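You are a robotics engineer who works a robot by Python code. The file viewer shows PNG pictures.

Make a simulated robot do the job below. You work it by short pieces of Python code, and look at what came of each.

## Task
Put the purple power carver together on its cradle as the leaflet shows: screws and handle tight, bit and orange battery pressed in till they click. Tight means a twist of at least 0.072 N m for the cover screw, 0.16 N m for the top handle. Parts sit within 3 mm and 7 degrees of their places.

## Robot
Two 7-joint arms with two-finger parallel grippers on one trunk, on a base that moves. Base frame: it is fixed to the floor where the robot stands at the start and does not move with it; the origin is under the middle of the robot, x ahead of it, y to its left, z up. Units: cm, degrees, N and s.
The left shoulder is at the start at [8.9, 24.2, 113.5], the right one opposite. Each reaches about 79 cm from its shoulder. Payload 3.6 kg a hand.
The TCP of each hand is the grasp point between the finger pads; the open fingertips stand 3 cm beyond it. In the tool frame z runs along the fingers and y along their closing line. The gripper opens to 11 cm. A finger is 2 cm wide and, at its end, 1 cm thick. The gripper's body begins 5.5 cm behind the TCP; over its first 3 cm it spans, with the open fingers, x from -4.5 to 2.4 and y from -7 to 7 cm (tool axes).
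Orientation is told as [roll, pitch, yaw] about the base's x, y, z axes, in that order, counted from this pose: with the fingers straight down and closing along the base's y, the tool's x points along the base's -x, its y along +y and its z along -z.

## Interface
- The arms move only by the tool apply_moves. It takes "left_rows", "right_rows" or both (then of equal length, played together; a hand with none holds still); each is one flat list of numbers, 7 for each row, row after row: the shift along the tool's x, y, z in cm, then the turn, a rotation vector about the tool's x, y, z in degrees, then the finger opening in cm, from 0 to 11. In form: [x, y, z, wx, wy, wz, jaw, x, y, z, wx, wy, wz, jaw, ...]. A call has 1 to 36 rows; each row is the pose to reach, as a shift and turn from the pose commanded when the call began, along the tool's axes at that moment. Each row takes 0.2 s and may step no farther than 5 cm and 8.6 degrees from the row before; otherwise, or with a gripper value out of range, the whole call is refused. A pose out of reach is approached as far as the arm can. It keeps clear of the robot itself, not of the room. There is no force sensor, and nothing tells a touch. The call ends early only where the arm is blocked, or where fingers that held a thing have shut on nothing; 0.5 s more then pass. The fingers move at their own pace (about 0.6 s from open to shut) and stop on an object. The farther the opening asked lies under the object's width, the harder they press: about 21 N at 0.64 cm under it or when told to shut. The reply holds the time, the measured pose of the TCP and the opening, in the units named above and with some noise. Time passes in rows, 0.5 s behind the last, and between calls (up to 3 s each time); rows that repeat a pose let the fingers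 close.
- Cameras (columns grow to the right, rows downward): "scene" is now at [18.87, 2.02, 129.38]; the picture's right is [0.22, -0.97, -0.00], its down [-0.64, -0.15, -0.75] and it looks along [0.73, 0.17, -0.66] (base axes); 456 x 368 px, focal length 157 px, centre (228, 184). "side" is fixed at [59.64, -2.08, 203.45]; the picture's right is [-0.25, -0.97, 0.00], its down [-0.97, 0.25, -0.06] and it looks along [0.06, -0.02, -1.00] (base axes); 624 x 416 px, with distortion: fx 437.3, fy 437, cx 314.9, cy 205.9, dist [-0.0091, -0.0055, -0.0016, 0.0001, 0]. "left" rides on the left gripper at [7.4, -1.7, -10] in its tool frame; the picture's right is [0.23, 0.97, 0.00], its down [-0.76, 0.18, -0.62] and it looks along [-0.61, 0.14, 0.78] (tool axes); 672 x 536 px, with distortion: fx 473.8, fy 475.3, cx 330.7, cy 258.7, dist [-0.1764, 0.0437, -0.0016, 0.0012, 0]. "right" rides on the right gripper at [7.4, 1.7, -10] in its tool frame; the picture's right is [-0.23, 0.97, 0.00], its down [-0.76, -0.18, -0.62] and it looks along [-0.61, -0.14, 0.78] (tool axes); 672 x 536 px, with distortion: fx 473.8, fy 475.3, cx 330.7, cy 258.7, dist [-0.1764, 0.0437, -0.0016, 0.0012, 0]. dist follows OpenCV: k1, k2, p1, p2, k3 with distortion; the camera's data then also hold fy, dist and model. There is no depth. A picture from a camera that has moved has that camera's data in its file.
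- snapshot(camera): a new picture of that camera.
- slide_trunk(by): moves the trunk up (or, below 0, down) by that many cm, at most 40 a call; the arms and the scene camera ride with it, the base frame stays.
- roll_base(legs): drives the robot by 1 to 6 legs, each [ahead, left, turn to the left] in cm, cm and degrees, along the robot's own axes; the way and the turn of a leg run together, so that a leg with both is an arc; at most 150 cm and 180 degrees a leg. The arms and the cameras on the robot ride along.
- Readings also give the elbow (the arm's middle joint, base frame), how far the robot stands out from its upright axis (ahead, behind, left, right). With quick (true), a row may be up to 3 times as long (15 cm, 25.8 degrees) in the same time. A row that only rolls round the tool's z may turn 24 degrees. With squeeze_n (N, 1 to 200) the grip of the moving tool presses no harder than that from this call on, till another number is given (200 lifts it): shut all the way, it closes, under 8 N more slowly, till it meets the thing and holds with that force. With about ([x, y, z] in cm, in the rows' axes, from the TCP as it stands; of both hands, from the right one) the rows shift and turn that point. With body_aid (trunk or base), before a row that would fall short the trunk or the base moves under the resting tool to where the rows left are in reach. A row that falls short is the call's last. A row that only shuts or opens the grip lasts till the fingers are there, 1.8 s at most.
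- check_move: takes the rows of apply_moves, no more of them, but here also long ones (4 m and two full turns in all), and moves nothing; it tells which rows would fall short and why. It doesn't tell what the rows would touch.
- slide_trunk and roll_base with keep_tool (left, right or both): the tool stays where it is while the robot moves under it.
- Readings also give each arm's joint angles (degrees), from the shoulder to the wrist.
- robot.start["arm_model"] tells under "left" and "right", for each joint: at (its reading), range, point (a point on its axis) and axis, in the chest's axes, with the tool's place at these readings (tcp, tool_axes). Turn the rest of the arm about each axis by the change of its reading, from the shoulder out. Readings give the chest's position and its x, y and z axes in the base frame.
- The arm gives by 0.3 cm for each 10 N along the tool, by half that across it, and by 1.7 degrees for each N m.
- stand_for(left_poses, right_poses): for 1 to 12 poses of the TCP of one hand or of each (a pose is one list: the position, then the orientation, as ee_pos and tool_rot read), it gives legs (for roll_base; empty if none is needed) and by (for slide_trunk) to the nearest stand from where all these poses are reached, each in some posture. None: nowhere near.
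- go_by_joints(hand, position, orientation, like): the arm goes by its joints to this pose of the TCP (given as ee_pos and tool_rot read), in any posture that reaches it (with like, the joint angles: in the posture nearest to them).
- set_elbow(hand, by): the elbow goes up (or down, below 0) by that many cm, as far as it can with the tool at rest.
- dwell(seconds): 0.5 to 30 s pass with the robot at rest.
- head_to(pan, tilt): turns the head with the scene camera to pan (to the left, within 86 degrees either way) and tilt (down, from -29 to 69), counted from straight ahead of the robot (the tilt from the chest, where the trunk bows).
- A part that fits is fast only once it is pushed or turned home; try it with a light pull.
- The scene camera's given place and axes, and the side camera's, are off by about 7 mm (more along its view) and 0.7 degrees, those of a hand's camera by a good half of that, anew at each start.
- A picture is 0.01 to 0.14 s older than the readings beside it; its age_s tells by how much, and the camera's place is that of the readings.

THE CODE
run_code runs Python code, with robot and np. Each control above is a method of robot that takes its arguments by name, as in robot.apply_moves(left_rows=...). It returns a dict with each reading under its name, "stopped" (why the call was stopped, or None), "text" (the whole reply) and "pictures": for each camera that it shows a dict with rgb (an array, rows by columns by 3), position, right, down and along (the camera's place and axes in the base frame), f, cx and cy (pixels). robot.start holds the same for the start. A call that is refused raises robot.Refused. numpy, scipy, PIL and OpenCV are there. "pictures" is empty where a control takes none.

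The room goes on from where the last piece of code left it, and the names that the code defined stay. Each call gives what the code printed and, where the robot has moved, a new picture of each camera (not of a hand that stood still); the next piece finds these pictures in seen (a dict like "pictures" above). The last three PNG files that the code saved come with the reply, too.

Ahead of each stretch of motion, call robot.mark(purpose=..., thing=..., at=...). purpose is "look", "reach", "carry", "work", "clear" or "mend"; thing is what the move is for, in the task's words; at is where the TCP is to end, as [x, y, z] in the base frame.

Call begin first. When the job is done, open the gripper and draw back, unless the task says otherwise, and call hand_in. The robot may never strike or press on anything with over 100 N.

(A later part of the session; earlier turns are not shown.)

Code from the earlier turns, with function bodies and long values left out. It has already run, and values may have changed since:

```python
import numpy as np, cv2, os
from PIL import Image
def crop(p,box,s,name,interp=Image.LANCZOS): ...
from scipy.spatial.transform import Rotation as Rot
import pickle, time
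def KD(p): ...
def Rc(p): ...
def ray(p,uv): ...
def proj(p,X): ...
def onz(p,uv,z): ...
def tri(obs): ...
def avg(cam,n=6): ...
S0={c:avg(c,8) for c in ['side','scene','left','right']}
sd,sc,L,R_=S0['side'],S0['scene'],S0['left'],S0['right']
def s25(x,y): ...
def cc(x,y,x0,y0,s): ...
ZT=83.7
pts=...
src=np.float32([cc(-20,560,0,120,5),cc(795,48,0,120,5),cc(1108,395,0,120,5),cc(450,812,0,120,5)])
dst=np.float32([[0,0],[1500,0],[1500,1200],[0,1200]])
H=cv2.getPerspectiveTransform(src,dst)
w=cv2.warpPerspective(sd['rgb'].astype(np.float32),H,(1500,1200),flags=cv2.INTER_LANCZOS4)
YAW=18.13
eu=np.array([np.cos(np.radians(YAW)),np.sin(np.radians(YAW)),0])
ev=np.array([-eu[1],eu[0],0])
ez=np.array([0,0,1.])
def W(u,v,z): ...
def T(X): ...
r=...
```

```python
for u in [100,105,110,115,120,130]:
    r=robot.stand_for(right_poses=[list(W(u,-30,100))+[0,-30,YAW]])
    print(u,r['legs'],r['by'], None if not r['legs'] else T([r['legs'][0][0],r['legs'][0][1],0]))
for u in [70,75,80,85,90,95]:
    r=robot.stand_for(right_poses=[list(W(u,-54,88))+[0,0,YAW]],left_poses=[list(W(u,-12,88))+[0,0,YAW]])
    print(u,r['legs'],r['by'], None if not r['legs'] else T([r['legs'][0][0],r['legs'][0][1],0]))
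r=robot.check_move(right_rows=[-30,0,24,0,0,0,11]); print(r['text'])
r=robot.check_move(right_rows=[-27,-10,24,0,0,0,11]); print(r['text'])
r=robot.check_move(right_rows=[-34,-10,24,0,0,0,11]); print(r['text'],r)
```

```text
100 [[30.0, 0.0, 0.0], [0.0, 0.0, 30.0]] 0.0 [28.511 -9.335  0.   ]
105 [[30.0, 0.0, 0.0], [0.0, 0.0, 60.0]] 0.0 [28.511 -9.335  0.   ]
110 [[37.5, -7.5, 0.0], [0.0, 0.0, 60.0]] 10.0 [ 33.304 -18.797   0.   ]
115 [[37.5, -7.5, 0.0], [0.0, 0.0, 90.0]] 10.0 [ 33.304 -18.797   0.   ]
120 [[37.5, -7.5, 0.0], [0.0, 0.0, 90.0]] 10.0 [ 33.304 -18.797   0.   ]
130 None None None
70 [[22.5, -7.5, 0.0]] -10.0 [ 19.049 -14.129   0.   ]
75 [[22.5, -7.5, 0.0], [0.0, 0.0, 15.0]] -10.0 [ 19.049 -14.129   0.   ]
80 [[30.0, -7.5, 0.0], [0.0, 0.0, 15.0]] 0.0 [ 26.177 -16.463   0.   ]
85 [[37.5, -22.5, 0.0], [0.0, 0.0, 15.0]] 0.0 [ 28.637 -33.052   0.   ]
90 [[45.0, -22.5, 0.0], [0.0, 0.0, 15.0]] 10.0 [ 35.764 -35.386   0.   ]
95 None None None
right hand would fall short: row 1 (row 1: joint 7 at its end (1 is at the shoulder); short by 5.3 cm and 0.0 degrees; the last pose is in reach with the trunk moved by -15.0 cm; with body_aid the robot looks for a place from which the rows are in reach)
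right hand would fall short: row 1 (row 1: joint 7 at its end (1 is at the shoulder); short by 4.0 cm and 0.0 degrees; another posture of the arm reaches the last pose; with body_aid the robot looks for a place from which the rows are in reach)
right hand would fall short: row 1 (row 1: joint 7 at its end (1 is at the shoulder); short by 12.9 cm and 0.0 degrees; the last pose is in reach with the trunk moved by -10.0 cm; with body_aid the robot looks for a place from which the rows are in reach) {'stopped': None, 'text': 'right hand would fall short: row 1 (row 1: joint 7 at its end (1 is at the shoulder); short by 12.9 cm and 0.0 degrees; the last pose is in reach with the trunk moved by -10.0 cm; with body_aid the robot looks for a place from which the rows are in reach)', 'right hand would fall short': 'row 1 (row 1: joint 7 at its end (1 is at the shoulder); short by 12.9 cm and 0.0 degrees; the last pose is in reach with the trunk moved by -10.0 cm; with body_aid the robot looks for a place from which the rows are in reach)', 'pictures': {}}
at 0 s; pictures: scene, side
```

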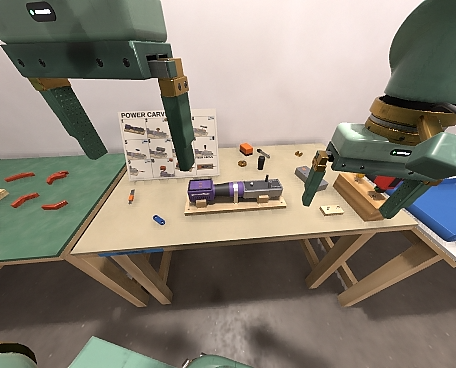

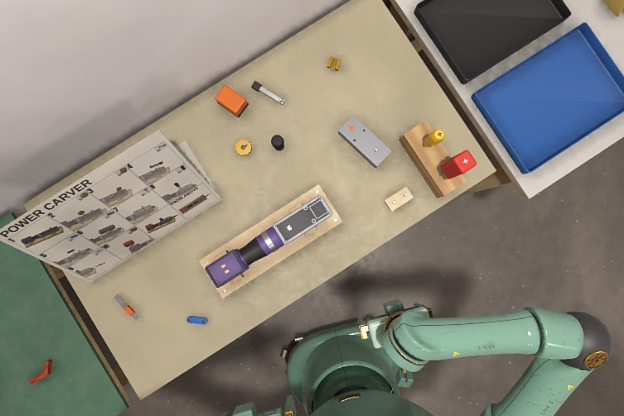

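```python
AM=robot.start['arm_model']
R0=np.diag([-1.,1,-1])
def rpy2R(rpy): return Rot.from_euler('xyz',rpy,degrees=True).as_matrix()@R0
def R2rpy(R): return Rot.from_matrix(R@R0.T).as_euler('xyz',degrees=True)
def rv(a,deg): a=np.array(a,float); return Rot.from_rotvec(a/np.linalg.norm(a)*np.radians(deg)).as_matrix()
def _rod(a,t):
    K=np.array([[0,-a[2],a[1]],[a[2],0,-a[0]],[-a[1],a[0],0]]); return np.eye(3)+np.sin(t)*K+(1-np.cos(t))*K@K
_A={h:dict(at=np.array(AM[h]['at']),pt=np.array(AM[h]['point']),ax=np.array([np.array(a)/np.linalg.norm(a) for a in AM[h]['axis']]),tcp=np.array(AM[h]['tcp']),R=np.array(AM[h]['tool_axes']).T,rng=np.array(AM[h]['range'])) for h in AM}
def fk(h,q):
    m=_A[h]; R=np.eye(3); t=np.zeros(3); pts=[];axs=[]
    for i in range(7):
        p=R@m['pt'][i]+t; a=R@m['ax'][i]; pts.append(p);axs.append(a)
        Ri=_rod(a,np.radians(q[i]-m['at'][i])); R=Ri@R; t=Ri@(t-p)+p
    return R@m['tcp']+t,R@m['R'],np.array(pts),np.array(axs)
def ik(h,p,R,q0,chest,it=100,mid=0.0):
    cp,cR=chest; p=cR.T@(np.array(p)-cp); R=cR.T@R; q=np.array(q0,float); rng=_A[h]['rng']
    for k in range(it):
        t,Rt,pts,axs=fk(h,q)
        e=np.r_[p-t,20*Rot.from_matrix(R@Rt.T).as_rotvec()]
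        if np.linalg.norm(e)<1e-2 and (mid==0 or k>30): break
        J=np.vstack([np.cross(axs,t-pts).T,20*axs.T])
        Jp=J.T@np.linalg.inv(J@J.T+1.0*np.eye(6))
        dq=np.degrees(Jp@e)
        if mid and k<30:
            x=(q-rng.mean(1))/((rng[:,1]-rng[:,0])/2)
            dq+=(np.eye(7)-Jp@J)@(-mid*x**5*20)
        dq*=min(1,15/max(abs(dq).max(),1e-9))
        q=np.clip(q+dq,rng[:,0]+2,rng[:,1]-2)
    return q,np.linalg.norm(e),cR@pts[3]+cp
def chest_at(u,v,hd,dz=0):
    Rz=rv(ez,YAW+hd); cR=Rz@np.array(robot.start['chest axes']).T
    return W(u,v,113.94+dz)+Rz@np.array([7.5,-0.2,0]),cR
def TR(yaw,pitch=0,roll=0):
    # tool orientation: yaw relative to table frame; pitch>0 leans fingers toward the tool's -x (away from the camera)
    return rv(ez,YAW+yaw)@rv([0,1,0],-pitch)@rv([1,0,0],roll)@R0
q0={h:np.array(robot.start[h+'_joint angles']) for h in ['left','right']}
ch=chest_at(27,-18,0)
for nm,p in dict(gear=W(86.4,-16.5,87),guide=W(92.9,-50.1,87),ram=W(95.2,-30.6,87),post=W(60.8,-15.7,95),screw=W(52,-43,88),drv=W(53,-61,100),cover=W(70,-45,88)).items():
    for yaw in [-90,-45,0,45,90,135,180]:
        q=q0['right'].copy(); 
        best=None
        for j7 in [-130,0,130]:
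            q[6]=j7; qq,e,el=ik('right',p,TR(yaw),q,ch,mid=1)
            if best is None or e<best[1]-0.05: best=(qq,e,el)
        print(nm,yaw,np.round(best[0]),round(best[1],1),np.round(T(best[2])))
```

```text
gear -90 [  99.   -4. -104.   50. -110.   93.  -64.] 0.0 [ 67. -37. 112.]
gear -45 [  99.   -4. -105.   50. -109.   92. -109.] 0.0 [ 67. -37. 112.]
gear 0 [ 101.   -4. -108.   50. -105.   91. -154.] 0.0 [ 67. -37. 112.]
gear 45 [  95.   -3.  -96.   50. -121.   98.  159.] 0.0 [ 67. -38. 110.]
gear 90 [  98.   -4. -103.   50. -112.   94.  115.] 0.0 [ 67. -38. 111.]
gear 135 [  99.   -4. -104.   50. -110.   93.   71.] 0.0 [ 67. -37. 112.]
gear 180 [  99.   -4. -104.   50. -111.   93.   26.] 0.0 [ 67. -38. 112.]
guide -90 [  98.   29. -103.   46. -110.   93. -102.] 0.0 [ 65. -55. 112.]
guide -45 [  99.   29. -106.   46. -107.   92. -146.] 0.0 [ 65. -55. 112.]
guide 0 [  94.   30.  -91.   46. -122.   99.  166.] 0.0 [ 65. -55. 110.]
guide 45 [  97.   29. -100.   46. -112.   95.  123.] 0.0 [ 65. -55. 111.]
guide 90 [  98.   29. -102.   46. -111.   94.   78.] 0.0 [ 65. -55. 111.]
guide 135 [  98.   29. -102.   46. -110.   94.   33.] 0.0 [ 65. -55. 111.]
guide 180 [  98.   29. -102.   46. -111.   94.  -12.] 0.0 [ 65. -55. 111.]
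ram -90 [  95.   -6. -102.   11. -110.   98. -103.] 0.1 [ 67. -36. 110.]
ram -45 [  95.   -6. -103.   11. -109.   98. -148.] 0.1 [ 67. -36. 110.]
ram 0 [  95.   -6.  -98.   11. -114.   98.  167.] 0.1 [ 67. -36. 110.]
ram 45 [  95.   -6. -101.   11. -112.   98.  122.] 0.1 [ 67. -36. 110.]
ram 90 [  95.   -6. -101.   11. -111.   98.   77.] 0.1 [ 67. -36. 110.]
ram 135 [  95.   -6. -102.   11. -110.   98.   32.] 0.1 [ 67. -36. 110.]
ram 180 [  95.   -6. -101.   11. -111.   98.  -13.] 0.1 [ 67. -36. 110.]
post -90 [ 116.    7. -101.  118. -108.   90.   -8.] 0.0 [ 67. -43. 121.]
post -45 [ 116.    7. -101.  118. -107.   89.  -53.] 0.0 [ 67. -43. 121.]
post 0 [ 117.    6. -102.  118. -106.   88.  -98.] 0.0 [ 67. -43. 122.]
post 45 [ 121.    6. -105.  118. -102.   83. -142.] 0.0 [ 66. -43. 123.]
post 90 [  99.    8.  -87.  118. -128.  114.  162.] 0.0 [ 68. -44. 113.]
post 135 [ 112.    7.  -98.  118. -112.   95.  125.] 0.0 [ 67. -43. 119.]
post 180 [ 114.    7. -100.  118. -110.   92.   81.] 0.0 [ 67. -43. 120.]
screw -90 [  87.   79.  -99.  142. -145.  103.  -39.] 12.3 [ 45. -72. 111.]
screw -45 [  88.   79. -100.  142. -145.  103.  -84.] 12.3 [ 45. -72. 111.]
screw 0 [  10.   54.  -12.  142. -162.  151.  170.] 8.4 [ 39. -67.  95.]
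screw 45 [  32.   72.  -41.  142. -157.  123.  170.] 11.1 [ 42. -71. 104.]
screw 90 [  81.   79.  -92.  142. -145.  105.  140.] 12.2 [ 45. -72. 110.]
screw 135 [  86.   79.  -98.  142. -145.  103.   96.] 12.3 [ 45. -72. 111.]
screw 180 [  87.   79.  -99.  142. -145.  103.   51.] 12.3 [ 45. -72. 111.]
drv -90 [  71.  119.  -56.  141. -107.  101.  -96.] 0.0 [ 26. -71. 121.]
drv -45 [  63.  122.  -51.  141. -102.   93. -139.] 0.0 [ 26. -70. 124.]
drv 0 [ 101.  113.  -77.  141. -121.  122.  167.] 0.0 [ 27. -72. 114.]
drv 45 [  82.  116.  -63.  141. -112.  109.  127.] 0.0 [ 26. -71. 119.]
drv 90 [  75.  118.  -58.  141. -109.  104.   84.] 0.0 [ 26. -71. 120.]
drv 135 [  73.  118.  -57.  141. -108.  102.   39.] 0.0 [ 26. -71. 121.]
drv 180 [  76.  118.  -59.  141. -109.  104.   -7.] 0.0 [ 26. -71. 120.]
cover -90 [ 100.   61. -101.  122. -126.   95.  -58.] 0.0 [ 54. -68. 113.]
cover -45 [ 101.   61. -103.  122. -125.   94. -102.] 0.0 [ 54. -68. 113.]
cover 0 [ 107.   60. -110.  122. -122.   90. -145.] 0.0 [ 54. -68. 114.]
cover 45 [  81.   61.  -80.  122. -136.  108.  160.] 0.0 [ 53. -68. 108.]
cover 90 [  96.   62.  -97.  122. -128.   98.  121.] 0.0 [ 54. -68. 112.]
cover 135 [  99.   61. -101.  122. -126.   96.   77.] 0.0 [ 54. -68. 112.]
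cover 180 [  99.   61. -101.  122. -127.   96.   32.] 0.0 [ 54. -68. 112.]
at 0 s; pictures: none, as the robot has not moved
```

```python
from PIL import ImageDraw
def ortho(p,z,u0,u1,v0,v1,s,name=None,grid=1,gain=1.0,marks=()):
    # top view: up=+u, left=+v ; s px per cm
    us=u1-(np.arange(int((u1-u0)*s))+.5)/s; vs=v1-(np.arange(int((v1-v0)*s))+.5)/s
    U,V=np.meshgrid(us,vs,indexing='ij')
    X=U[...,None]*eu+V[...,None]*ev+z*ez
    m=proj(p,X).astype(np.float32)
    c=(X-p['position'])@Rc(p).T; bad=(c[...,2]<=0)|(np.hypot(c[...,0],c[...,1])>1.6*c[...,2]); m[bad]=-100
    w=cv2.remap(np.asarray(p['rgb'],np.float32),m[...,0],m[...,1],cv2.INTER_CUBIC)
    im=Image.fromarray(np.clip(w*gain,0,255).astype(np.uint8)); d=ImageDraw.Draw(im,'RGBA')
    if grid:
        for u in np.arange(np.ceil(u0/grid)*grid,u1,grid):
            y=(u1-u)*s; d.line([(0,y),(im.width,y)],fill=(0,255,255,70)); d.text((2,y),'%g'%u,fill=(255,0,0))
        for v in np.arange(np.ceil(v0/grid)*grid,v1,grid):
            x=(v1-v)*s; d.line([(x,0),(x,im.height)],fill=(0,255,255,70)); d.text((x+2,2),'%g'%v,fill=(255,0,0))
    for mk in marks:
        x=(v1-mk[1])*s;y=(u1-mk[0])*s; rr=(mk[2]*s if len(mk)>2 else 2); d.ellipse([x-rr,y-rr,x+rr,y+rr],outline=(255,0,0))
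    if name: im.save(name)
    return im
ortho(sd,ZT+1,40,110,-72,42,14,'a.png',5)
ortho(sd,ZT+1,76,106,-56,-10,34,'b.png',2)
ortho(sd,91,52,70,-32,12,36,'c.png',2)
```

```text
at 0 s; pictures: a.png, b.png, c.png
```

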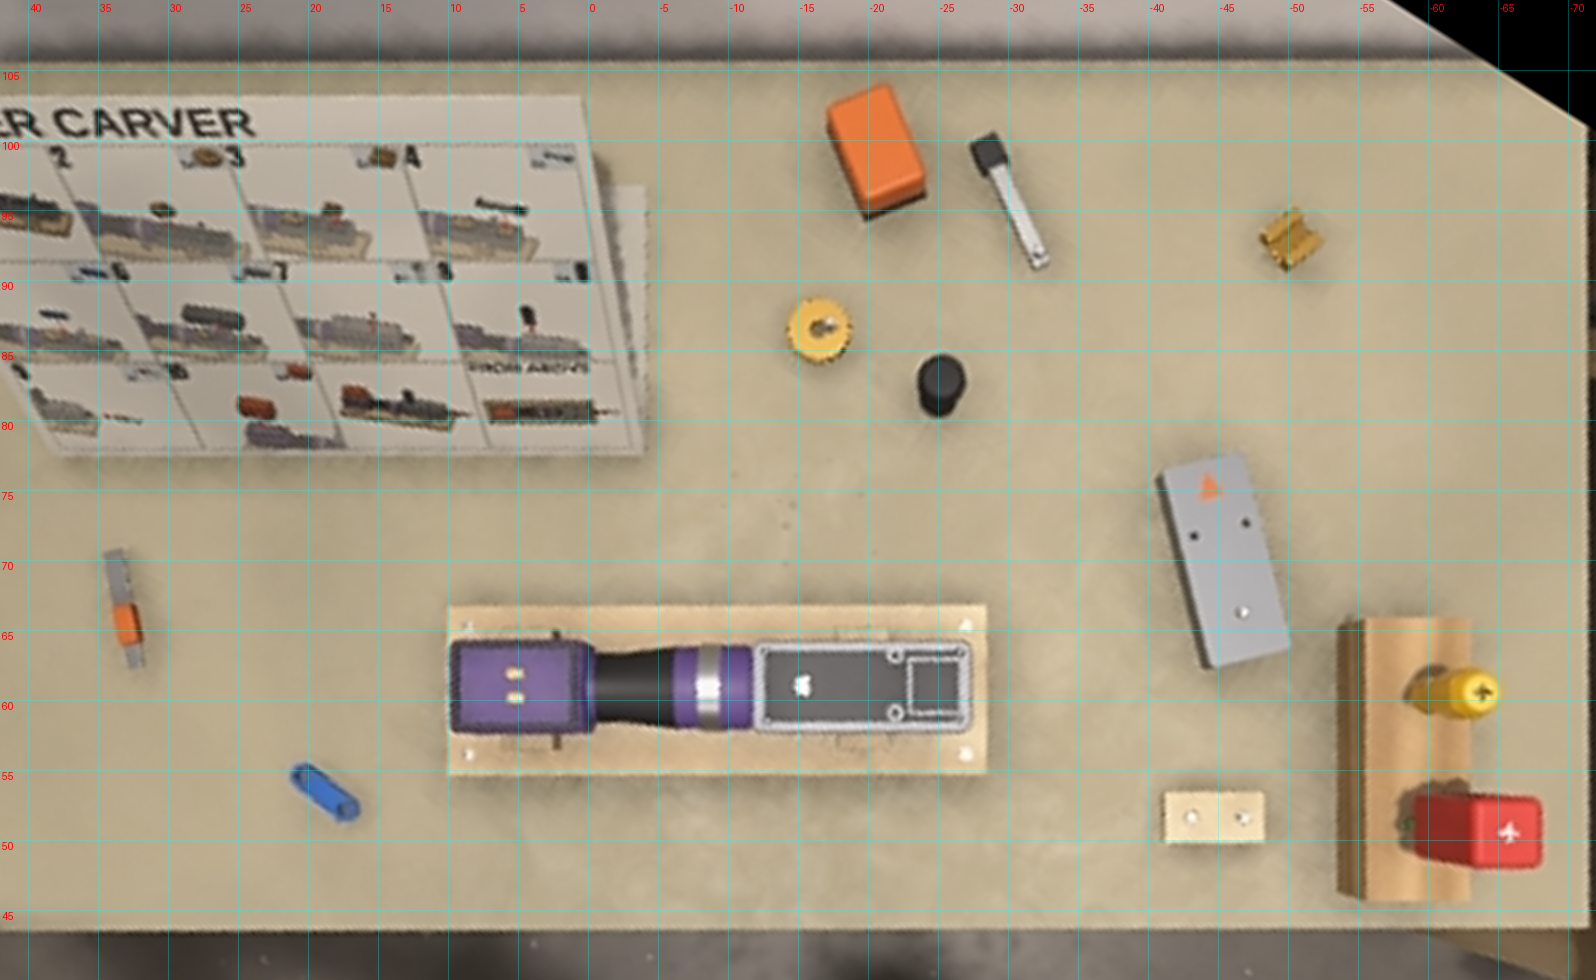

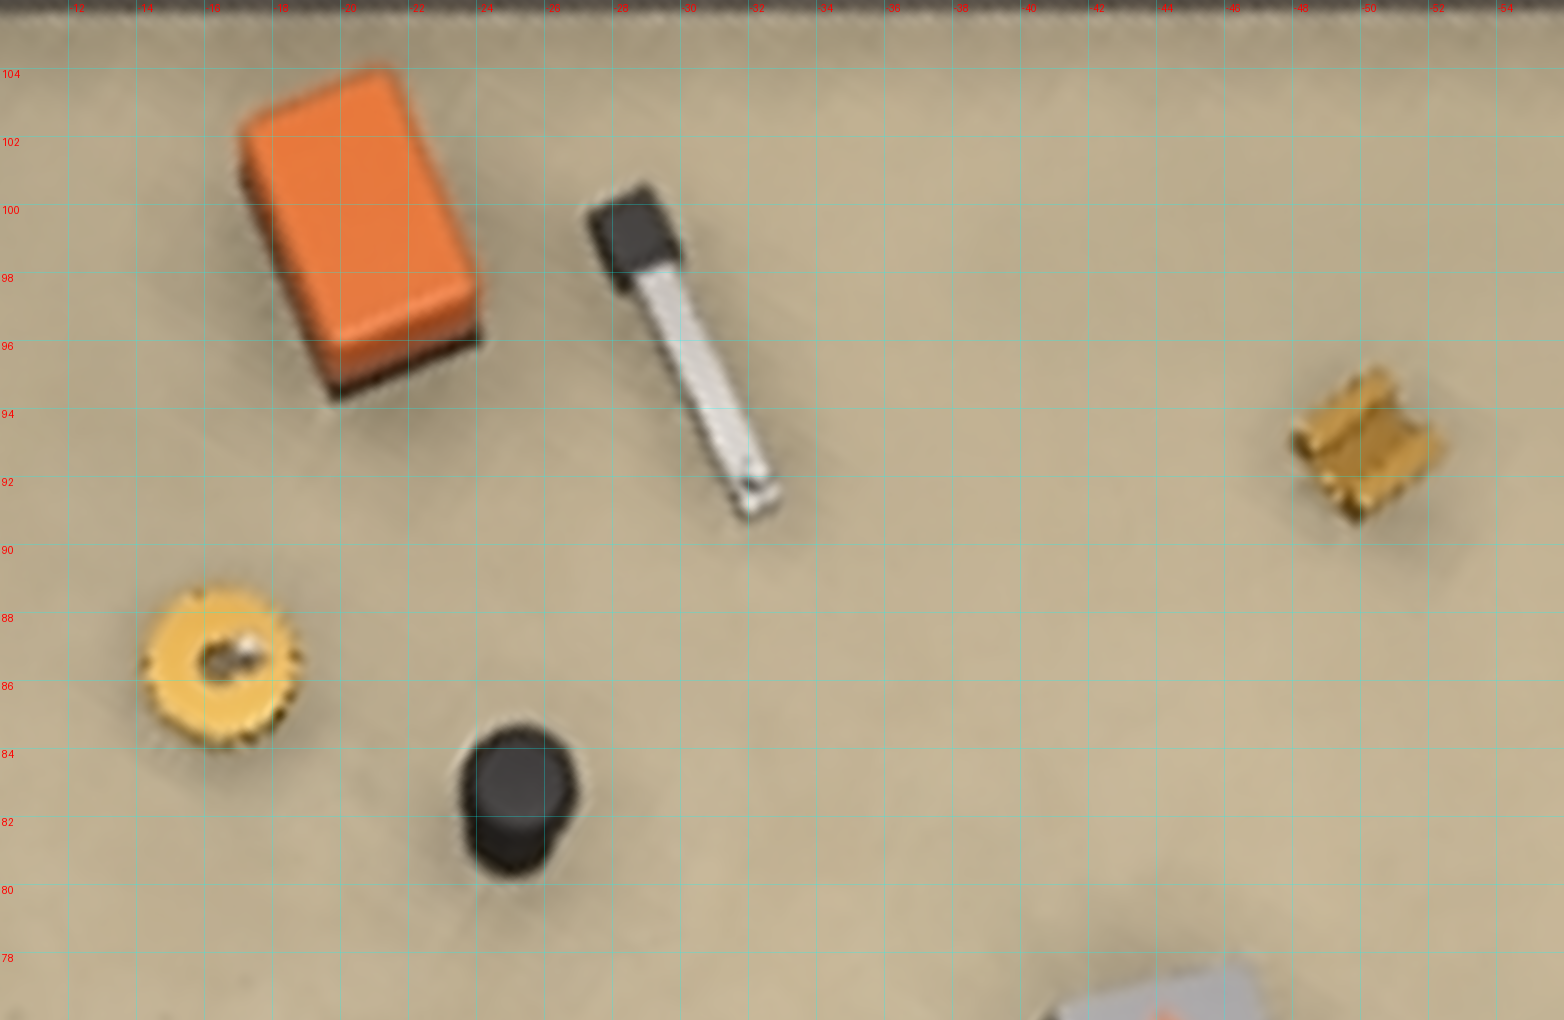

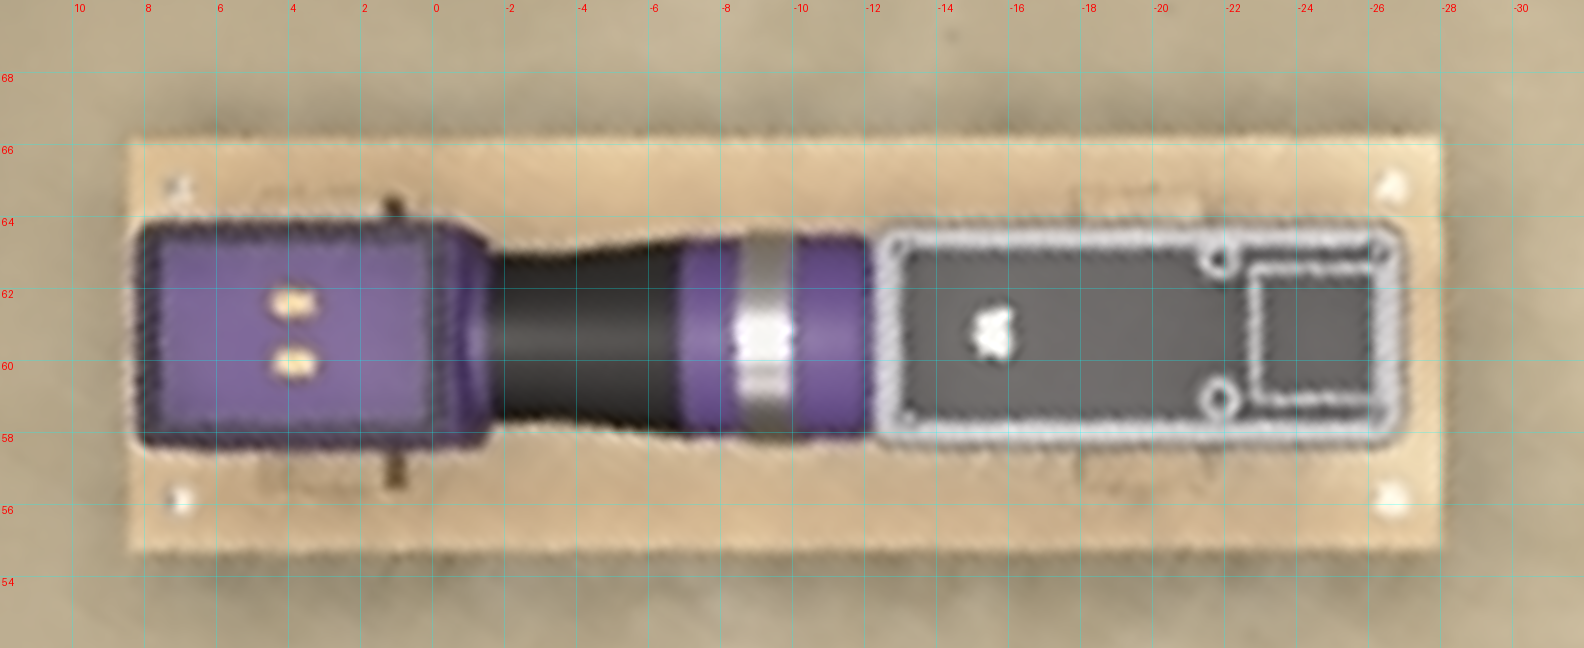

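```python
ps=[robot.snapshot(camera='right')['pictures']['right'] for i in range(5)]
for p in ps: print(p['position'],p['along'],p['right'])
print(np.std([p['rgb'].astype(float) for p in ps],0).mean())
def shoulder(h,ch): return T(ch[0]+ch[1]@_A[h]['pt'][1])
tg=dict(gear=('right',W(86.4,-16.5,87),TR(-90)),post=('right',W(60.8,-15.7,94),TR(-90)),guide=('right',W(92.9,-50.1,87),TR(-50)),pocket=('right',W(60.8,-24.5,94),TR(-90)),
 ram=('right',W(99,-28.6,87),TR(24)),ramp=('right',W(60.8,-29,94),TR(-90)),link=('left',W(53.4,18.8,87),TR(52)),linkp=('left',W(60.8,-18.4,95),TR(90)),cover=('right',W(70,-45,87),TR(16)),batt=('right',W(98.7,-20.7,88),TR(24)))
for st in [(26,-18,20),(26,-24,20),(26,-28,25),(26,-30,30),(24,-26,30),(26,-22,25)]:
    ch=chest_at(*st)
    print(st,shoulder('right',ch),{k:round(float(np.linalg.norm(T(p-19*R[:,2])-shoulder(h,ch))),1) for k,(h,p,R) in tg.items()})
for j4 in [2,10,20,30,40,130,135,140,144]:
    q=q0['right'].copy();q[3]=j4;_,_,pts_,_=fk('right',q);print(j4,np.linalg.norm(pts_[5]-pts_[1]))
```

```text
[ 31.81 -11.2  122.65] [ 0.606 -0.142 -0.783] [ 0.227  0.974 -0.001]
[ 31.81 -11.2  122.65] [ 0.606 -0.142 -0.783] [ 0.227  0.974 -0.001]
[ 31.81 -11.2  122.65] [ 0.606 -0.142 -0.783] [ 0.227  0.974 -0.001]
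[ 31.81 -11.2  122.65] [ 0.606 -0.142 -0.783] [ 0.227  0.974 -0.001]
[ 31.81 -11.2  122.65] [ 0.606 -0.142 -0.783] [ 0.227  0.974 -0.001]
6.481969583551745
(26, -18, 20) [ 43.175 -37.683 113.582] {'gear': 48.7, 'post': 28.2, 'guide': 51.8, 'pocket': 22.0, 'ram': 57.1, 'ramp': 19.7, 'link': 29.9, 'linkp': 43.0, 'cover': 28.8, 'batt': 58.4}
(26, -24, 20) [ 43.175 -43.683 113.582] {'gear': 51.6, 'post': 33.1, 'guide': 50.7, 'pocket': 26.1, 'ram': 58.3, 'ramp': 22.9, 'link': 32.6, 'linkp': 39.7, 'cover': 27.9, 'batt': 60.5}
(26, -28, 25) [ 44.825 -46.111 113.582] {'gear': 51.6, 'post': 34.4, 'guide': 48.8, 'pocket': 26.9, 'ram': 57.4, 'ramp': 23.4, 'link': 36.7, 'linkp': 39.8, 'cover': 26.3, 'batt': 59.9}
(26, -30, 30) [ 46.332 -46.402 113.582] {'gear': 50.6, 'post': 33.9, 'guide': 47.3, 'pocket': 26.3, 'ram': 56.1, 'ramp': 22.6, 'link': 39.7, 'linkp': 41.1, 'cover': 24.9, 'batt': 58.7}
(24, -26, 30) [ 44.332 -42.402 113.582] {'gear': 50.0, 'post': 31.4, 'guide': 49.8, 'pocket': 24.3, 'ram': 56.9, 'ramp': 21.2, 'link': 39.2, 'linkp': 44.4, 'cover': 26.9, 'batt': 58.9}
(26, -22, 25) [ 44.825 -40.111 113.582] {'gear': 48.4, 'post': 29.2, 'guide': 49.7, 'pocket': 22.3, 'ram': 55.9, 'ramp': 19.5, 'link': 33.6, 'linkp': 42.6, 'cover': 26.7, 'batt': 57.6}
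2 60.09466408070783
10 60.28220477270232
20 60.104305861368594
30 59.469701497637004
40 58.38324497260145
130 30.718589457938272
135 28.434295225921232
140 26.097595274059163
144 24.193823690479974
at 0 s; pictures: none, as the robot has not moved
```

```python
LOG=[]; PICS={}; LAST=dict(robot.start)
for k in S0: PICS['s0_'+k]=S0[k]
def show(r):
    LAST.update({k:v for k,v in r.items() if k not in('pictures',)}); LOG.append({k:v for k,v in r.items()})
    print('t',r.get('t'),'stopped:',r['stopped'])
    for h in ['left','right']:
        if h+'_ee_pos' in r:
            Rm=rv(ez,-YAW)@rpy2R(r[h+'_tool_rot'])
            print(' ',h,'uvz',T(r[h+'_ee_pos']).round(2),'rpy',R2rpy(Rm).round(1),'w',r[h+'_width'],'q',np.round(r[h+'_joint angles']),'elb',T(r[h+'_elbow']).round(0))
    if 'chest position' in r: print('  chest',T(r['chest position']).round(2),'base',T(list(r['robot x, y, heading'][:2])+[0])[:2].round(2),round(r['robot x, y, heading'][2]-YAW,1))
    extra={k:v for k,v in r.items() if k not in robot.start}
    if extra: print('  ',extra)
def base_leg(u,v,hd):
    cx=np.array(LAST['chest axes'][0]); h0=np.degrees(np.arctan2(cx[1],cx[0])); x,y,h0=LAST['robot x, y, heading']
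    d=rv(ez,-h0)@(W(u,v,0)-np.array([x,y,0])); th=hd+YAW-h0
    a=rv(ez,-th/2)@d/np.sinc(np.radians(th/2)/np.pi)
    return [float(a[0]),float(a[1]),float(th)]
leg=base_leg(26,-32,25); print(leg)
robot.mark(purpose='reach',thing='gear',at=list(W(67.3,-27,112.5)))
r=robot.roll_base(legs=[leg]); print(r['text']); show(r)
```

```text
[24.820597361883664, -34.789800600260925, 42.92999999999999]
t: 4.0
left_ee_pos: [47.09, 10.28, 123.16]
left_tool_rot: [-0.1, 0.2, 43.1]
left_width: 11.02
left_joint angles: [141.1, 40.4, -74.9, 115.3, -96.8, 141.2, -146.7]
left_elbow: [26.93, 27.46, 130.76]
right_ee_pos: [72.62, -5.16, 112.49]
right_tool_rot: [0.0, 0.0, 43.0]
right_width: 10.98
right_joint angles: [135.7, 36.7, -94.0, 115.6, -95.5, 114.1, -138.8]
right_elbow: [85.49, -30.88, 128.46]
trunk travel left (down, up): [-25.2, 51.1]
robot x, y, heading: [35.13, -22.53, 42.7]
stands out: [45.0, 29.9, 49.0, 46.7]
chest position: [40.49, -17.65, 113.78]
chest axes: [[0.7175, 0.6688, -0.1946], [-0.6818, 0.7315, 0.0004], [0.1426, 0.1324, 0.9809]]
head pan, tilt: [12.9, 41.2]
t 4.0 stopped: None
  left uvz [ 47.95  -4.88 123.16] rpy [-0.1  0.2 25. ] w 11.02 q [ 141.   40.  -75.  115.  -97.  141. -147.] elb [ 34.  18. 131.]
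  right uvz [ 67.41 -27.5  112.49] rpy [ 0.   0.  24.9] w 10.98 q [ 136.   37.  -94.  116.  -96.  114. -139.] elb [ 72. -56. 128.]
  chest [ 32.99 -29.37 113.78] base [ 26.38 -32.34] 24.6
at 4 s; pictures: scene, right, left, side
```

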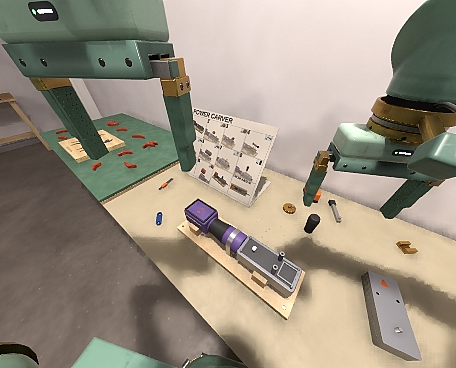

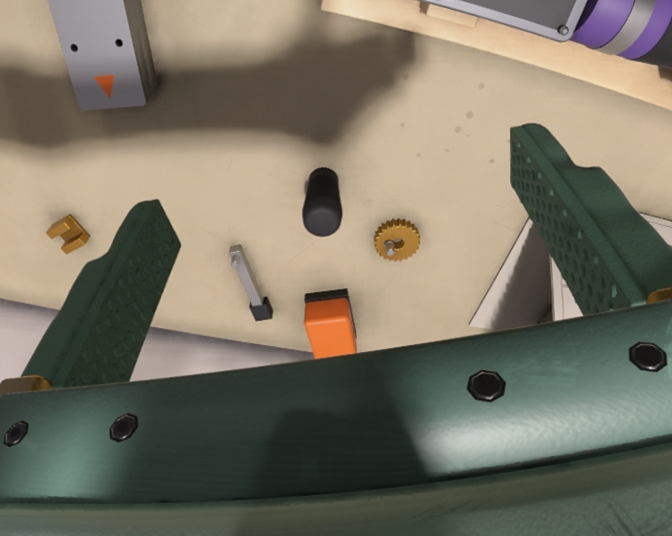

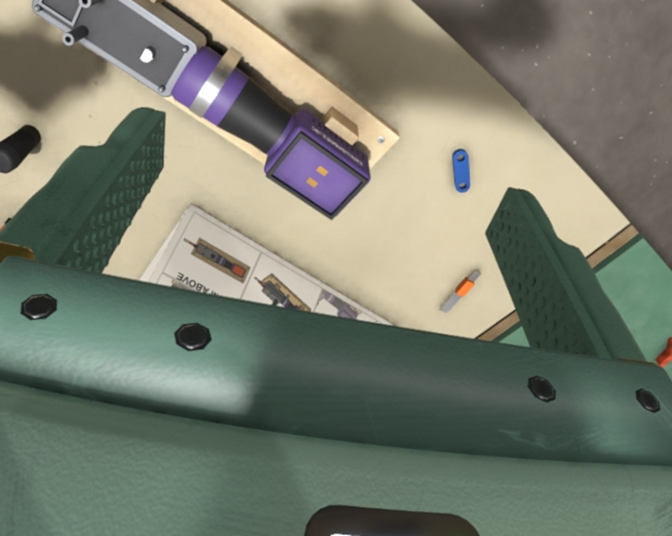

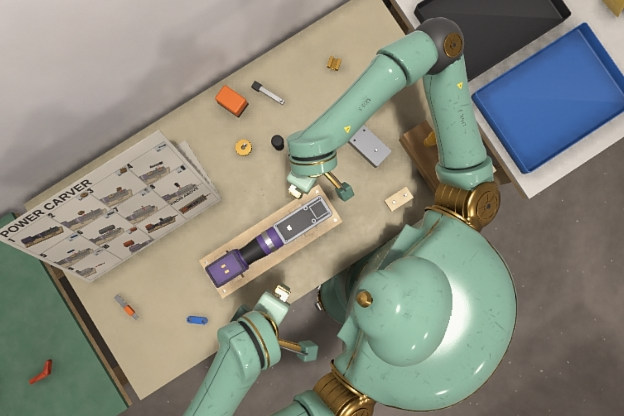

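```python
def grab(name,cam,n=6):
    p=avg(cam,n); p['cam']=cam; p['read']={k:v for k,v in LAST.items() if k not in('pictures','text','arm_model')}
    PICS[name]=p
    q=dict(p); q['rgb']=np.round(p['rgb']).astype(np.uint8); pickle.dump(q,open('pic_%s.pkl'%name,'wb'))
    return p
for c in ['left','right','scene','side']:
    S0[c]['cam']=c; S0[c]['read']={k:v for k,v in robot.start.items() if k not in('pictures','text','arm_model')}
    grab('s1_'+c,c)
for n in ['s0_left','s1_left','s0_right','s1_right']:
    p=PICS[n];h=p['cam'];Rt=rpy2R(p['read'][h+'_tool_rot'])
    print(n,Rt.T@(p['position']-p['read'][h+'_ee_pos']),(Rc(p)@Rt).round(4).ravel())
def crop180(p,box,s,name,gain=1.0):
    im=Image.fromarray(np.clip(np.asarray(p['rgb'])*gain,0,255).astype(np.uint8)).crop(box)
    im=im.resize((int(im.width*s),int(im.height*s)),Image.LANCZOS).rotate(180); im.save(name)
crop180(PICS['s1_right'],(30,150,440,360),3.8,'a.png')
crop180(PICS['s1_left'],(130,130,500,340),4,'b.png')
```

```text
s0_left [  7.361  -1.622 -10.102] [ 0.226  0.974 -0.    -0.761  0.176 -0.625 -0.608  0.141  0.781]
s1_left [  7.209  -1.713 -10.042] [ 0.227  0.974 -0.    -0.761  0.177 -0.624 -0.608  0.142  0.781]
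s0_right [  7.338   1.562 -10.09 ] [-0.227  0.974 -0.001 -0.761 -0.178 -0.624 -0.607 -0.141  0.782]
s1_right [  7.235   1.537 -10.1  ] [-0.226  0.974  0.    -0.762 -0.177 -0.622 -0.606 -0.141  0.783]
at 4 s; pictures: a.png, b.png
```

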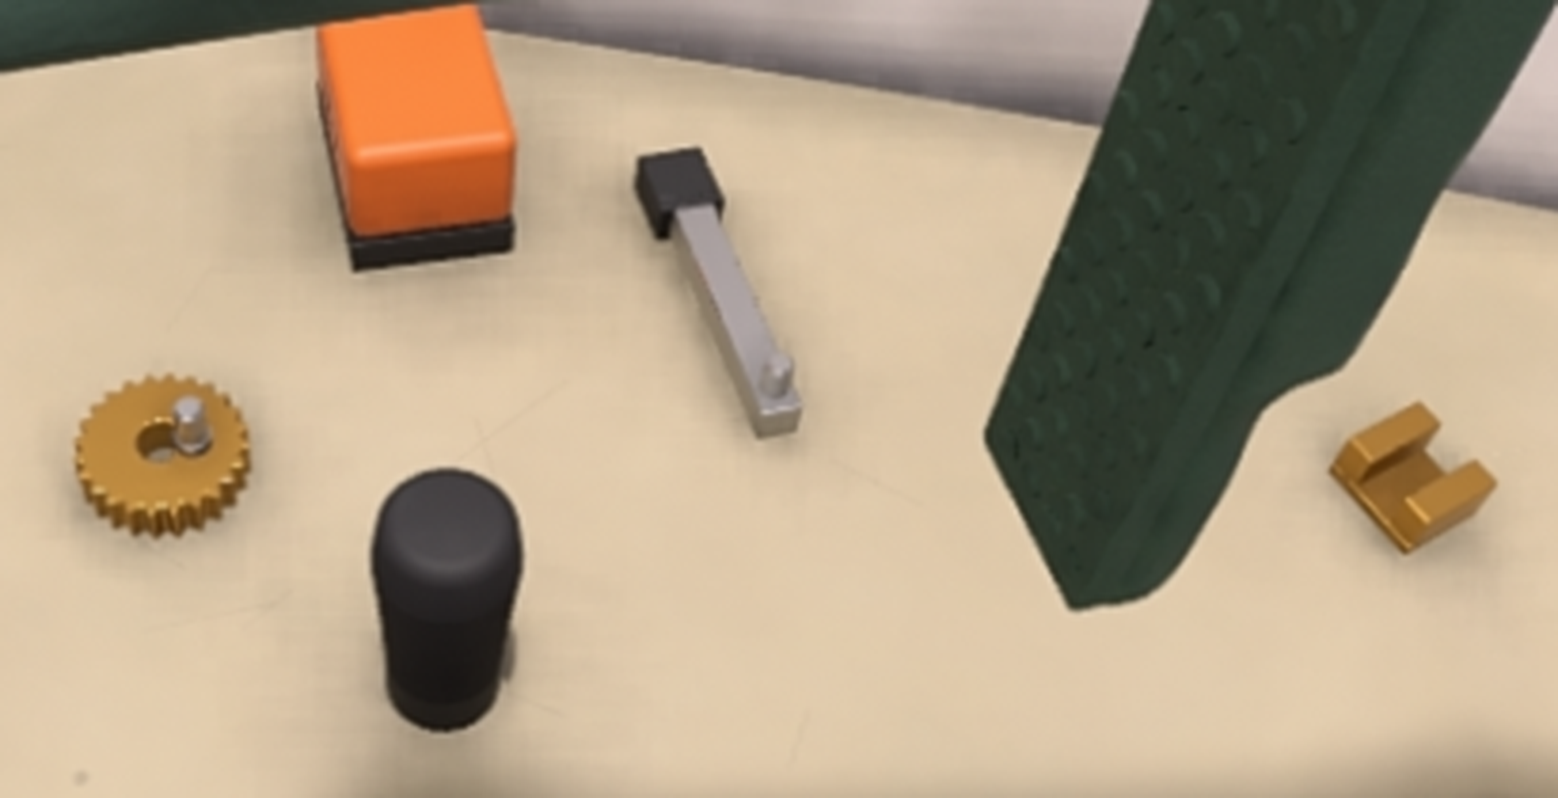

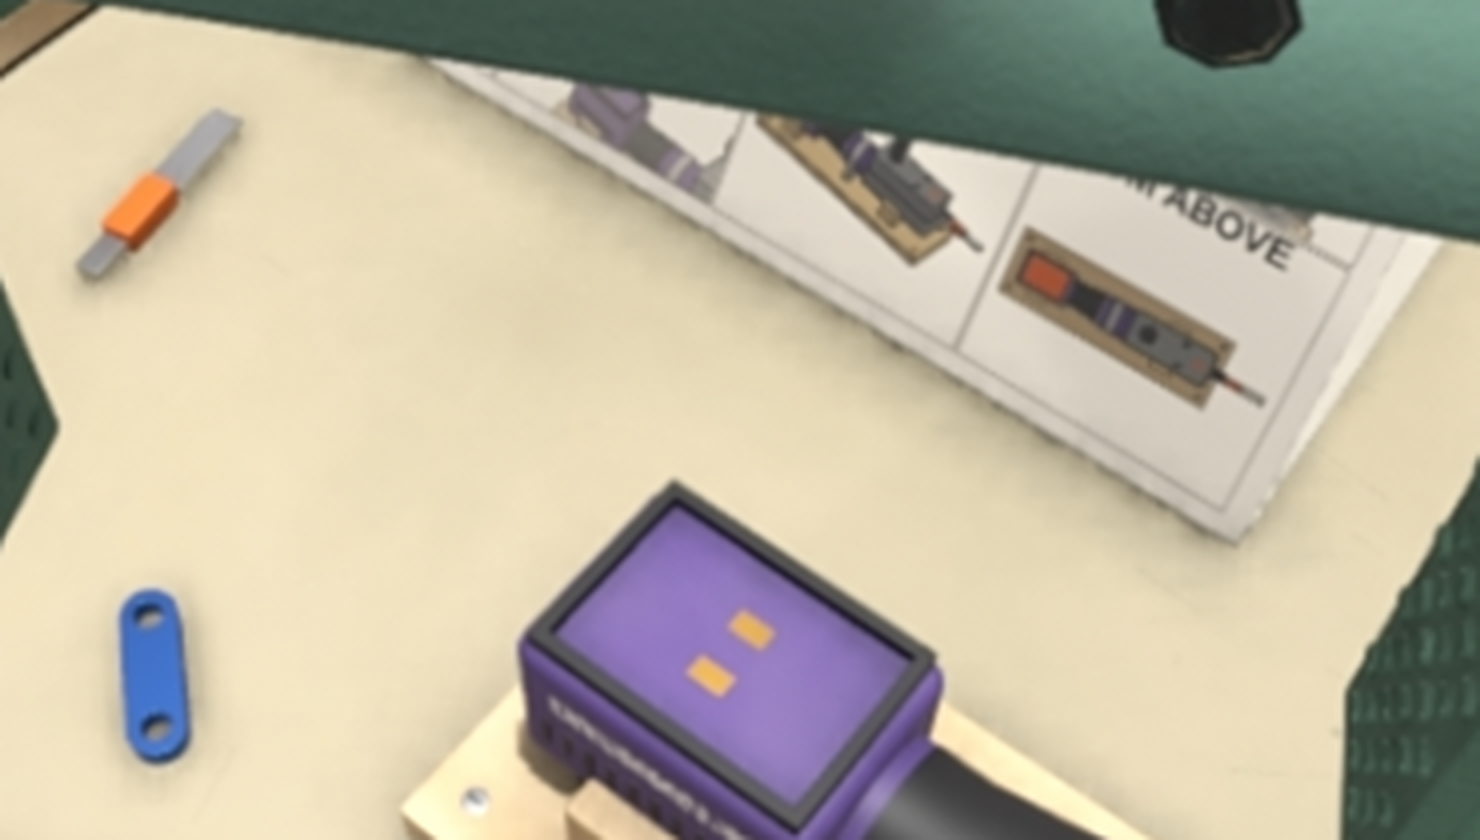

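```python
from scipy.spatial.transform import Slerp
from scipy.interpolate import PchipInterpolator
def mount_nom(h):
    ts=[];Rs=[]
    for n,p in PICS.items():
        if p['cam']==h:
            Rt=rpy2R(p['read'][h+'_tool_rot']); ts.append(Rt.T@(p['position']-p['read'][h+'_ee_pos'])); Rs.append(Rc(p)@Rt)
    return np.mean(ts,0),Rot.from_matrix(np.array(Rs)).mean().as_matrix()
MN={h:mount_nom(h) for h in ['left','right']}
def tool_of(p):
    t,Rm=MN[p['cam']]; Rt=Rc(p).T@Rm
    return p['position']-Rt@t,Rt
def cur(h):
    p=robot.snapshot(camera=h)['pictures'][h]; p['cam']=h; return tool_of(p)
def chest_now(): return np.array(LAST['chest position']),np.array(LAST['chest axes']).T
JAW={'left':11.,'right':11.}
def plan(h,wps,start=None,vmax=3.6,wmax=7.5,n=None,jaw0=None,rollmax=18):
    # wps: list of (pos,R,jaw); returns world poses per row, eased in and out
    p0,Rs=start or cur(h); j=JAW[h] if jaw0 is None else jaw0
    Ps=[p0];RR=[Rs];Js=[j]
    for w in wps:
        Ps.append(np.array(w[0],float)); RR.append(RR[-1] if w[1] is None else w[1]); Js.append(Js[-1] if len(w)<3 or w[2] is None else w[2])
    c=[0]
    for i in range(1,len(Ps)):
        c.append(c[-1]+max(np.linalg.norm(Ps[i]-Ps[i-1])/vmax,np.degrees(Rot.from_matrix(RR[i]@RR[i-1].T).magnitude())/wmax,0.3))
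    c=np.array(c); sl=Slerp(c,Rot.from_matrix(np.array(RR)))
    fP=PchipInterpolator(c,np.array(Ps)) if len(Ps)>2 else (lambda s:Ps[0]+(Ps[1]-Ps[0])*s/c[-1])
    N=n or int(np.ceil(c[-1]+1.6))
    while True:
        k=np.arange(N)+.5; w=np.minimum(1,np.minimum(k,N-k)/1.6); s=np.minimum(np.cumsum(w)/w.sum()*c[-1],c[-1])
        out=[(np.array(fP(x)),sl(x).as_matrix(),float(np.interp(x,c,Js))) for x in s]
        pp=np.array([p0]+[o[0] for o in out]); rr=[Rs]+[o[1] for o in out]
        if np.linalg.norm(np.diff(pp,axis=0),axis=1).max()<4.9 and max(np.degrees(Rot.from_matrix(rr[i+1]@rr[i].T).magnitude()) for i in range(N))<8.5: break
        N+=1
    return (p0,Rs),out
def rows_of(st,out):
    p0,Rs=st; rows=[]; prev=np.zeros(3)
    for p,R,j in out:
        w=Rot.from_matrix(Rs.T@R).as_rotvec(degrees=True); a=np.linalg.norm(w)
        if a>1e-6:
            alt=w/a*(a-360)
            if np.linalg.norm(alt-prev)<np.linalg.norm(w-prev): w=alt
        prev=w; rows+=[float(x) for x in list(Rs.T@(p-p0))+list(w)+[j]]
    return rows
def sim(h,out,q=None,ch=None,verbose=True):
    q=np.array(LAST[h+'_joint angles'] if q is None else q); ch=ch or chest_now(); em=0; zs=[]
    for p,R,j in out:
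        q,e,el=ik(h,p,R,q,ch); em=max(em,e); zs.append(el[2])
    if verbose: print('  sim',h,np.round(q),'err',round(em,2),'elbow',T(el).round(0),'min elbow z',round(min(zs)))
    return q,em
def go(left=None,right=None,dry=False,vmax=3.6,wmax=7.5,n=None,force=False,**kw):
    hs={h:w for h,w in dict(left=left,right=right).items() if w}
    pl={h:plan(h,w,vmax=vmax,wmax=wmax,n=n) for h,w in hs.items()}
    N=max(len(v[1]) for v in pl.values())
    pl={h:(v if len(v[1])==N else plan(h,hs[h],start=v[0],vmax=vmax,wmax=wmax,n=N)) for h,v in pl.items()}
    args={h+'_rows':rows_of(*v) for h,v in pl.items()}
    if N>36: print('too many rows',N); return
    c=robot.check_move(**args)['text']
    if dry:
        print(N,'rows;',c)
        for h in pl: sim(h,pl[h][1])
        return pl
    if 'would fall short' in c and not force: raise RuntimeError('not moved: '+c)
    r=robot.apply_moves(**args,**kw)
    for h in pl: JAW[h]=pl[h][1][-1][2]
    show(r); return r
def tool_for_cam(h,C,target,roll,uv=(330,170)):
    # tool pose whose camera sits at C and sees target at pixel uv; roll=0: camera below the hand (picture upside down)
    t,Rm=MN[h]; d=np.array([(uv[0]-330.7)/473.8,(uv[1]-258.7)/475.3,1]); d=Rm.T@d/np.linalg.norm(d)
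    dn=Rm[1]-d*(Rm[1]@d); dn/=np.linalg.norm(dn)
    a=np.array(target)-C; a/=np.linalg.norm(a); up=ez-a*a[2]; up/=np.linalg.norm(up)
    R=rv(-a,roll)@np.array([a,up,np.cross(a,up)]).T@np.array([d,dn,np.cross(d,dn)])
    return C-R@t,R
for C in [W(55,8,113),W(54,15,113)]:
  for roll in [0,30,60,90]:
    p,R=tool_for_cam('left',C,W(84.8,16,95.2),roll)
    print(T(C),roll,T(p)); go(left=[(p,R,11)],dry=True)
```

```text
[ 55.   8. 113.] 0 [ 66.276  11.015 108.411]
10 rows; every row is in reach
  sim left [ 117.   55.  -88.  115. -129.   95. -170.] err 0.0 elbow [ 32.  23. 119.] min elbow z 119
[ 55.   8. 113.] 30 [ 65.917  11.882 108.201]
10 rows; every row is in reach
  sim left [ 105.   62.  -76.  115. -118.   83. -150.] err 0.0 elbow [ 29.  24. 115.] min elbow z 115
[ 55.   8. 113.] 60 [ 65.414  12.456 107.615]
10 rows; every row is in reach
  sim left [  92.   70.  -67.  117. -108.   64. -125.] err 0.0 elbow [ 25.  25. 112.] min elbow z 112
[ 55.   8. 113.] 90 [ 64.9    12.581 106.812]
13 rows; every row is in reach
  sim left [  80.   77.  -63.  122. -106.   40.  -92.] err 0.0 elbow [ 21.  24. 111.] min elbow z 111
[ 54.  15. 113.] 0 [ 65.664  15.367 108.405]
11 rows; left hand would fall short: row 8, 9, 10, 11 (row 8: joint 7 at its end (1 is at the shoulder); short by 1.5 cm and 2.0 degrees; another posture of the arm reaches the last pose; with body_aid the robot looks for a place from which the rows are in reach)
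  sim left [ 155.   52. -139.  109.  -90.   57. -170.] err 4.97 elbow [ 28.  20. 129.] min elbow z 125
[ 54.  15. 113.] 30 [ 65.512  16.293 108.194]
11 rows; left hand would fall short: row 10, 11 (row 10: joint 7 at its end (1 is at the shoulder); short by 0.6 cm and 1.0 degrees; another posture of the arm reaches the last pose; with body_aid the robot looks for a place from which the rows are in reach)
  sim left [ 126.   65. -103.  104.  -92.   70. -170.] err 2.06 elbow [ 26.  24. 119.] min elbow z 118
[ 54.  15. 113.] 60 [ 65.152  16.966 107.609]
11 rows; every row is in reach
  sim left [  92.   70.  -67.  102.  -88.   70. -160.] err 0.0 elbow [ 25.  25. 113.] min elbow z 113
[ 54.  15. 113.] 90 [ 64.68   17.206 106.806]
12 rows; every row is in reach
  sim left [  81.   76.  -62.  105.  -70.   50. -141.] err 0.0 elbow [ 21.  24. 111.] min elbow z 111
at 4 s; pictures: scene, side
```

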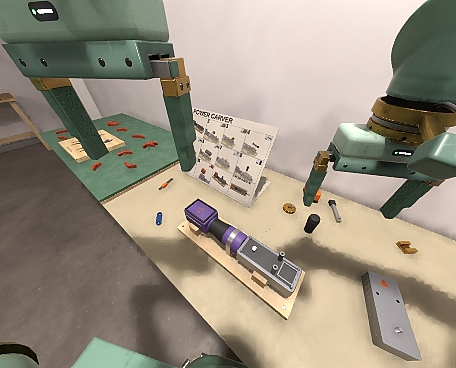

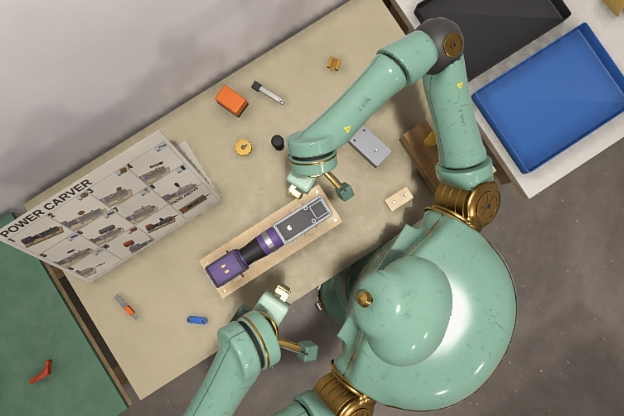

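```python
def campic(h,p,R,base=None):
    t,Rm=MN[h]; q=dict(base or PICS['s1_'+h]); M=Rm@R.T
    q.update(position=p+R@t,right=M[0],down=M[1],along=M[2]); return q
def leafpt(x,y): # fractions from top-left
    return W(93.3-15.5*y,38.4-42.2*x,109.1-25.4*y)
ims=[]
for C,roll,tv in [(W(55,8,113),15,15),(W(55,8,113),30,15),(W(54,12,113),80,16),(W(54,12,113),100,16)]:
    p,R=tool_for_cam('left',C,W(84.8,tv,95.2),roll); q=campic('left',p,R)
    im=Image.fromarray(q['rgb'].astype(np.uint8)); d=ImageDraw.Draw(im)
    for i in range(12):
        x0=0.02+0.24*(i%4);y0=0.11+0.29*(i//4)
        pp=proj(q,[leafpt(x0,y0),leafpt(x0+.24,y0),leafpt(x0+.24,y0+.29),leafpt(x0,y0+.29)])
        d.polygon([tuple(a) for a in pp],outline=(255,0,0)); d.text(tuple(pp.mean(0)),str(i+1),fill=(255,0,0))
    ims.append(np.array(im))
Image.fromarray(np.vstack([np.hstack(ims[:2]),np.hstack(ims[2:])])).save('a.png')
ch=chest_now()
for tilt in [0,10,15,20]:
    for seed in [[100,0,-105,50,-105,90,-150],[130,0,-140,50,-70,70,-150]]:
        q,e,el=ik('right',W(99,-28.6,84.2)-3*TR(24,tilt)[:,2],TR(24,tilt),seed,ch,mid=1); print(tilt,q.round(),round(e,2),T(el).round())
```

```text
0 [ 103.   18. -120.   37.  -91.   88. -170.] 7.09 [ 76. -44. 113.]
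0 [ 103.   18. -120.   37.  -91.   88. -170.] 7.09 [ 76. -44. 113.]
10 [ 105.   29. -115.   59. -101.   74. -170.] 0.37 [ 76. -50. 114.]
10 [ 105.   29. -115.   59. -101.   74. -170.] 0.37 [ 76. -50. 114.]
15 [ 104.   33. -112.   67. -108.   70. -163.] 0.0 [ 76. -52. 114.]
15 [ 104.   33. -112.   67. -108.   70. -163.] 0.0 [ 76. -52. 114.]
20 [ 105.   36. -113.   74. -113.   65. -155.] 0.0 [ 76. -54. 114.]
20 [ 105.   36. -113.   74. -113.   65. -155.] 0.0 [ 76. -54. 114.]
at 4 s; pictures: a.png
```

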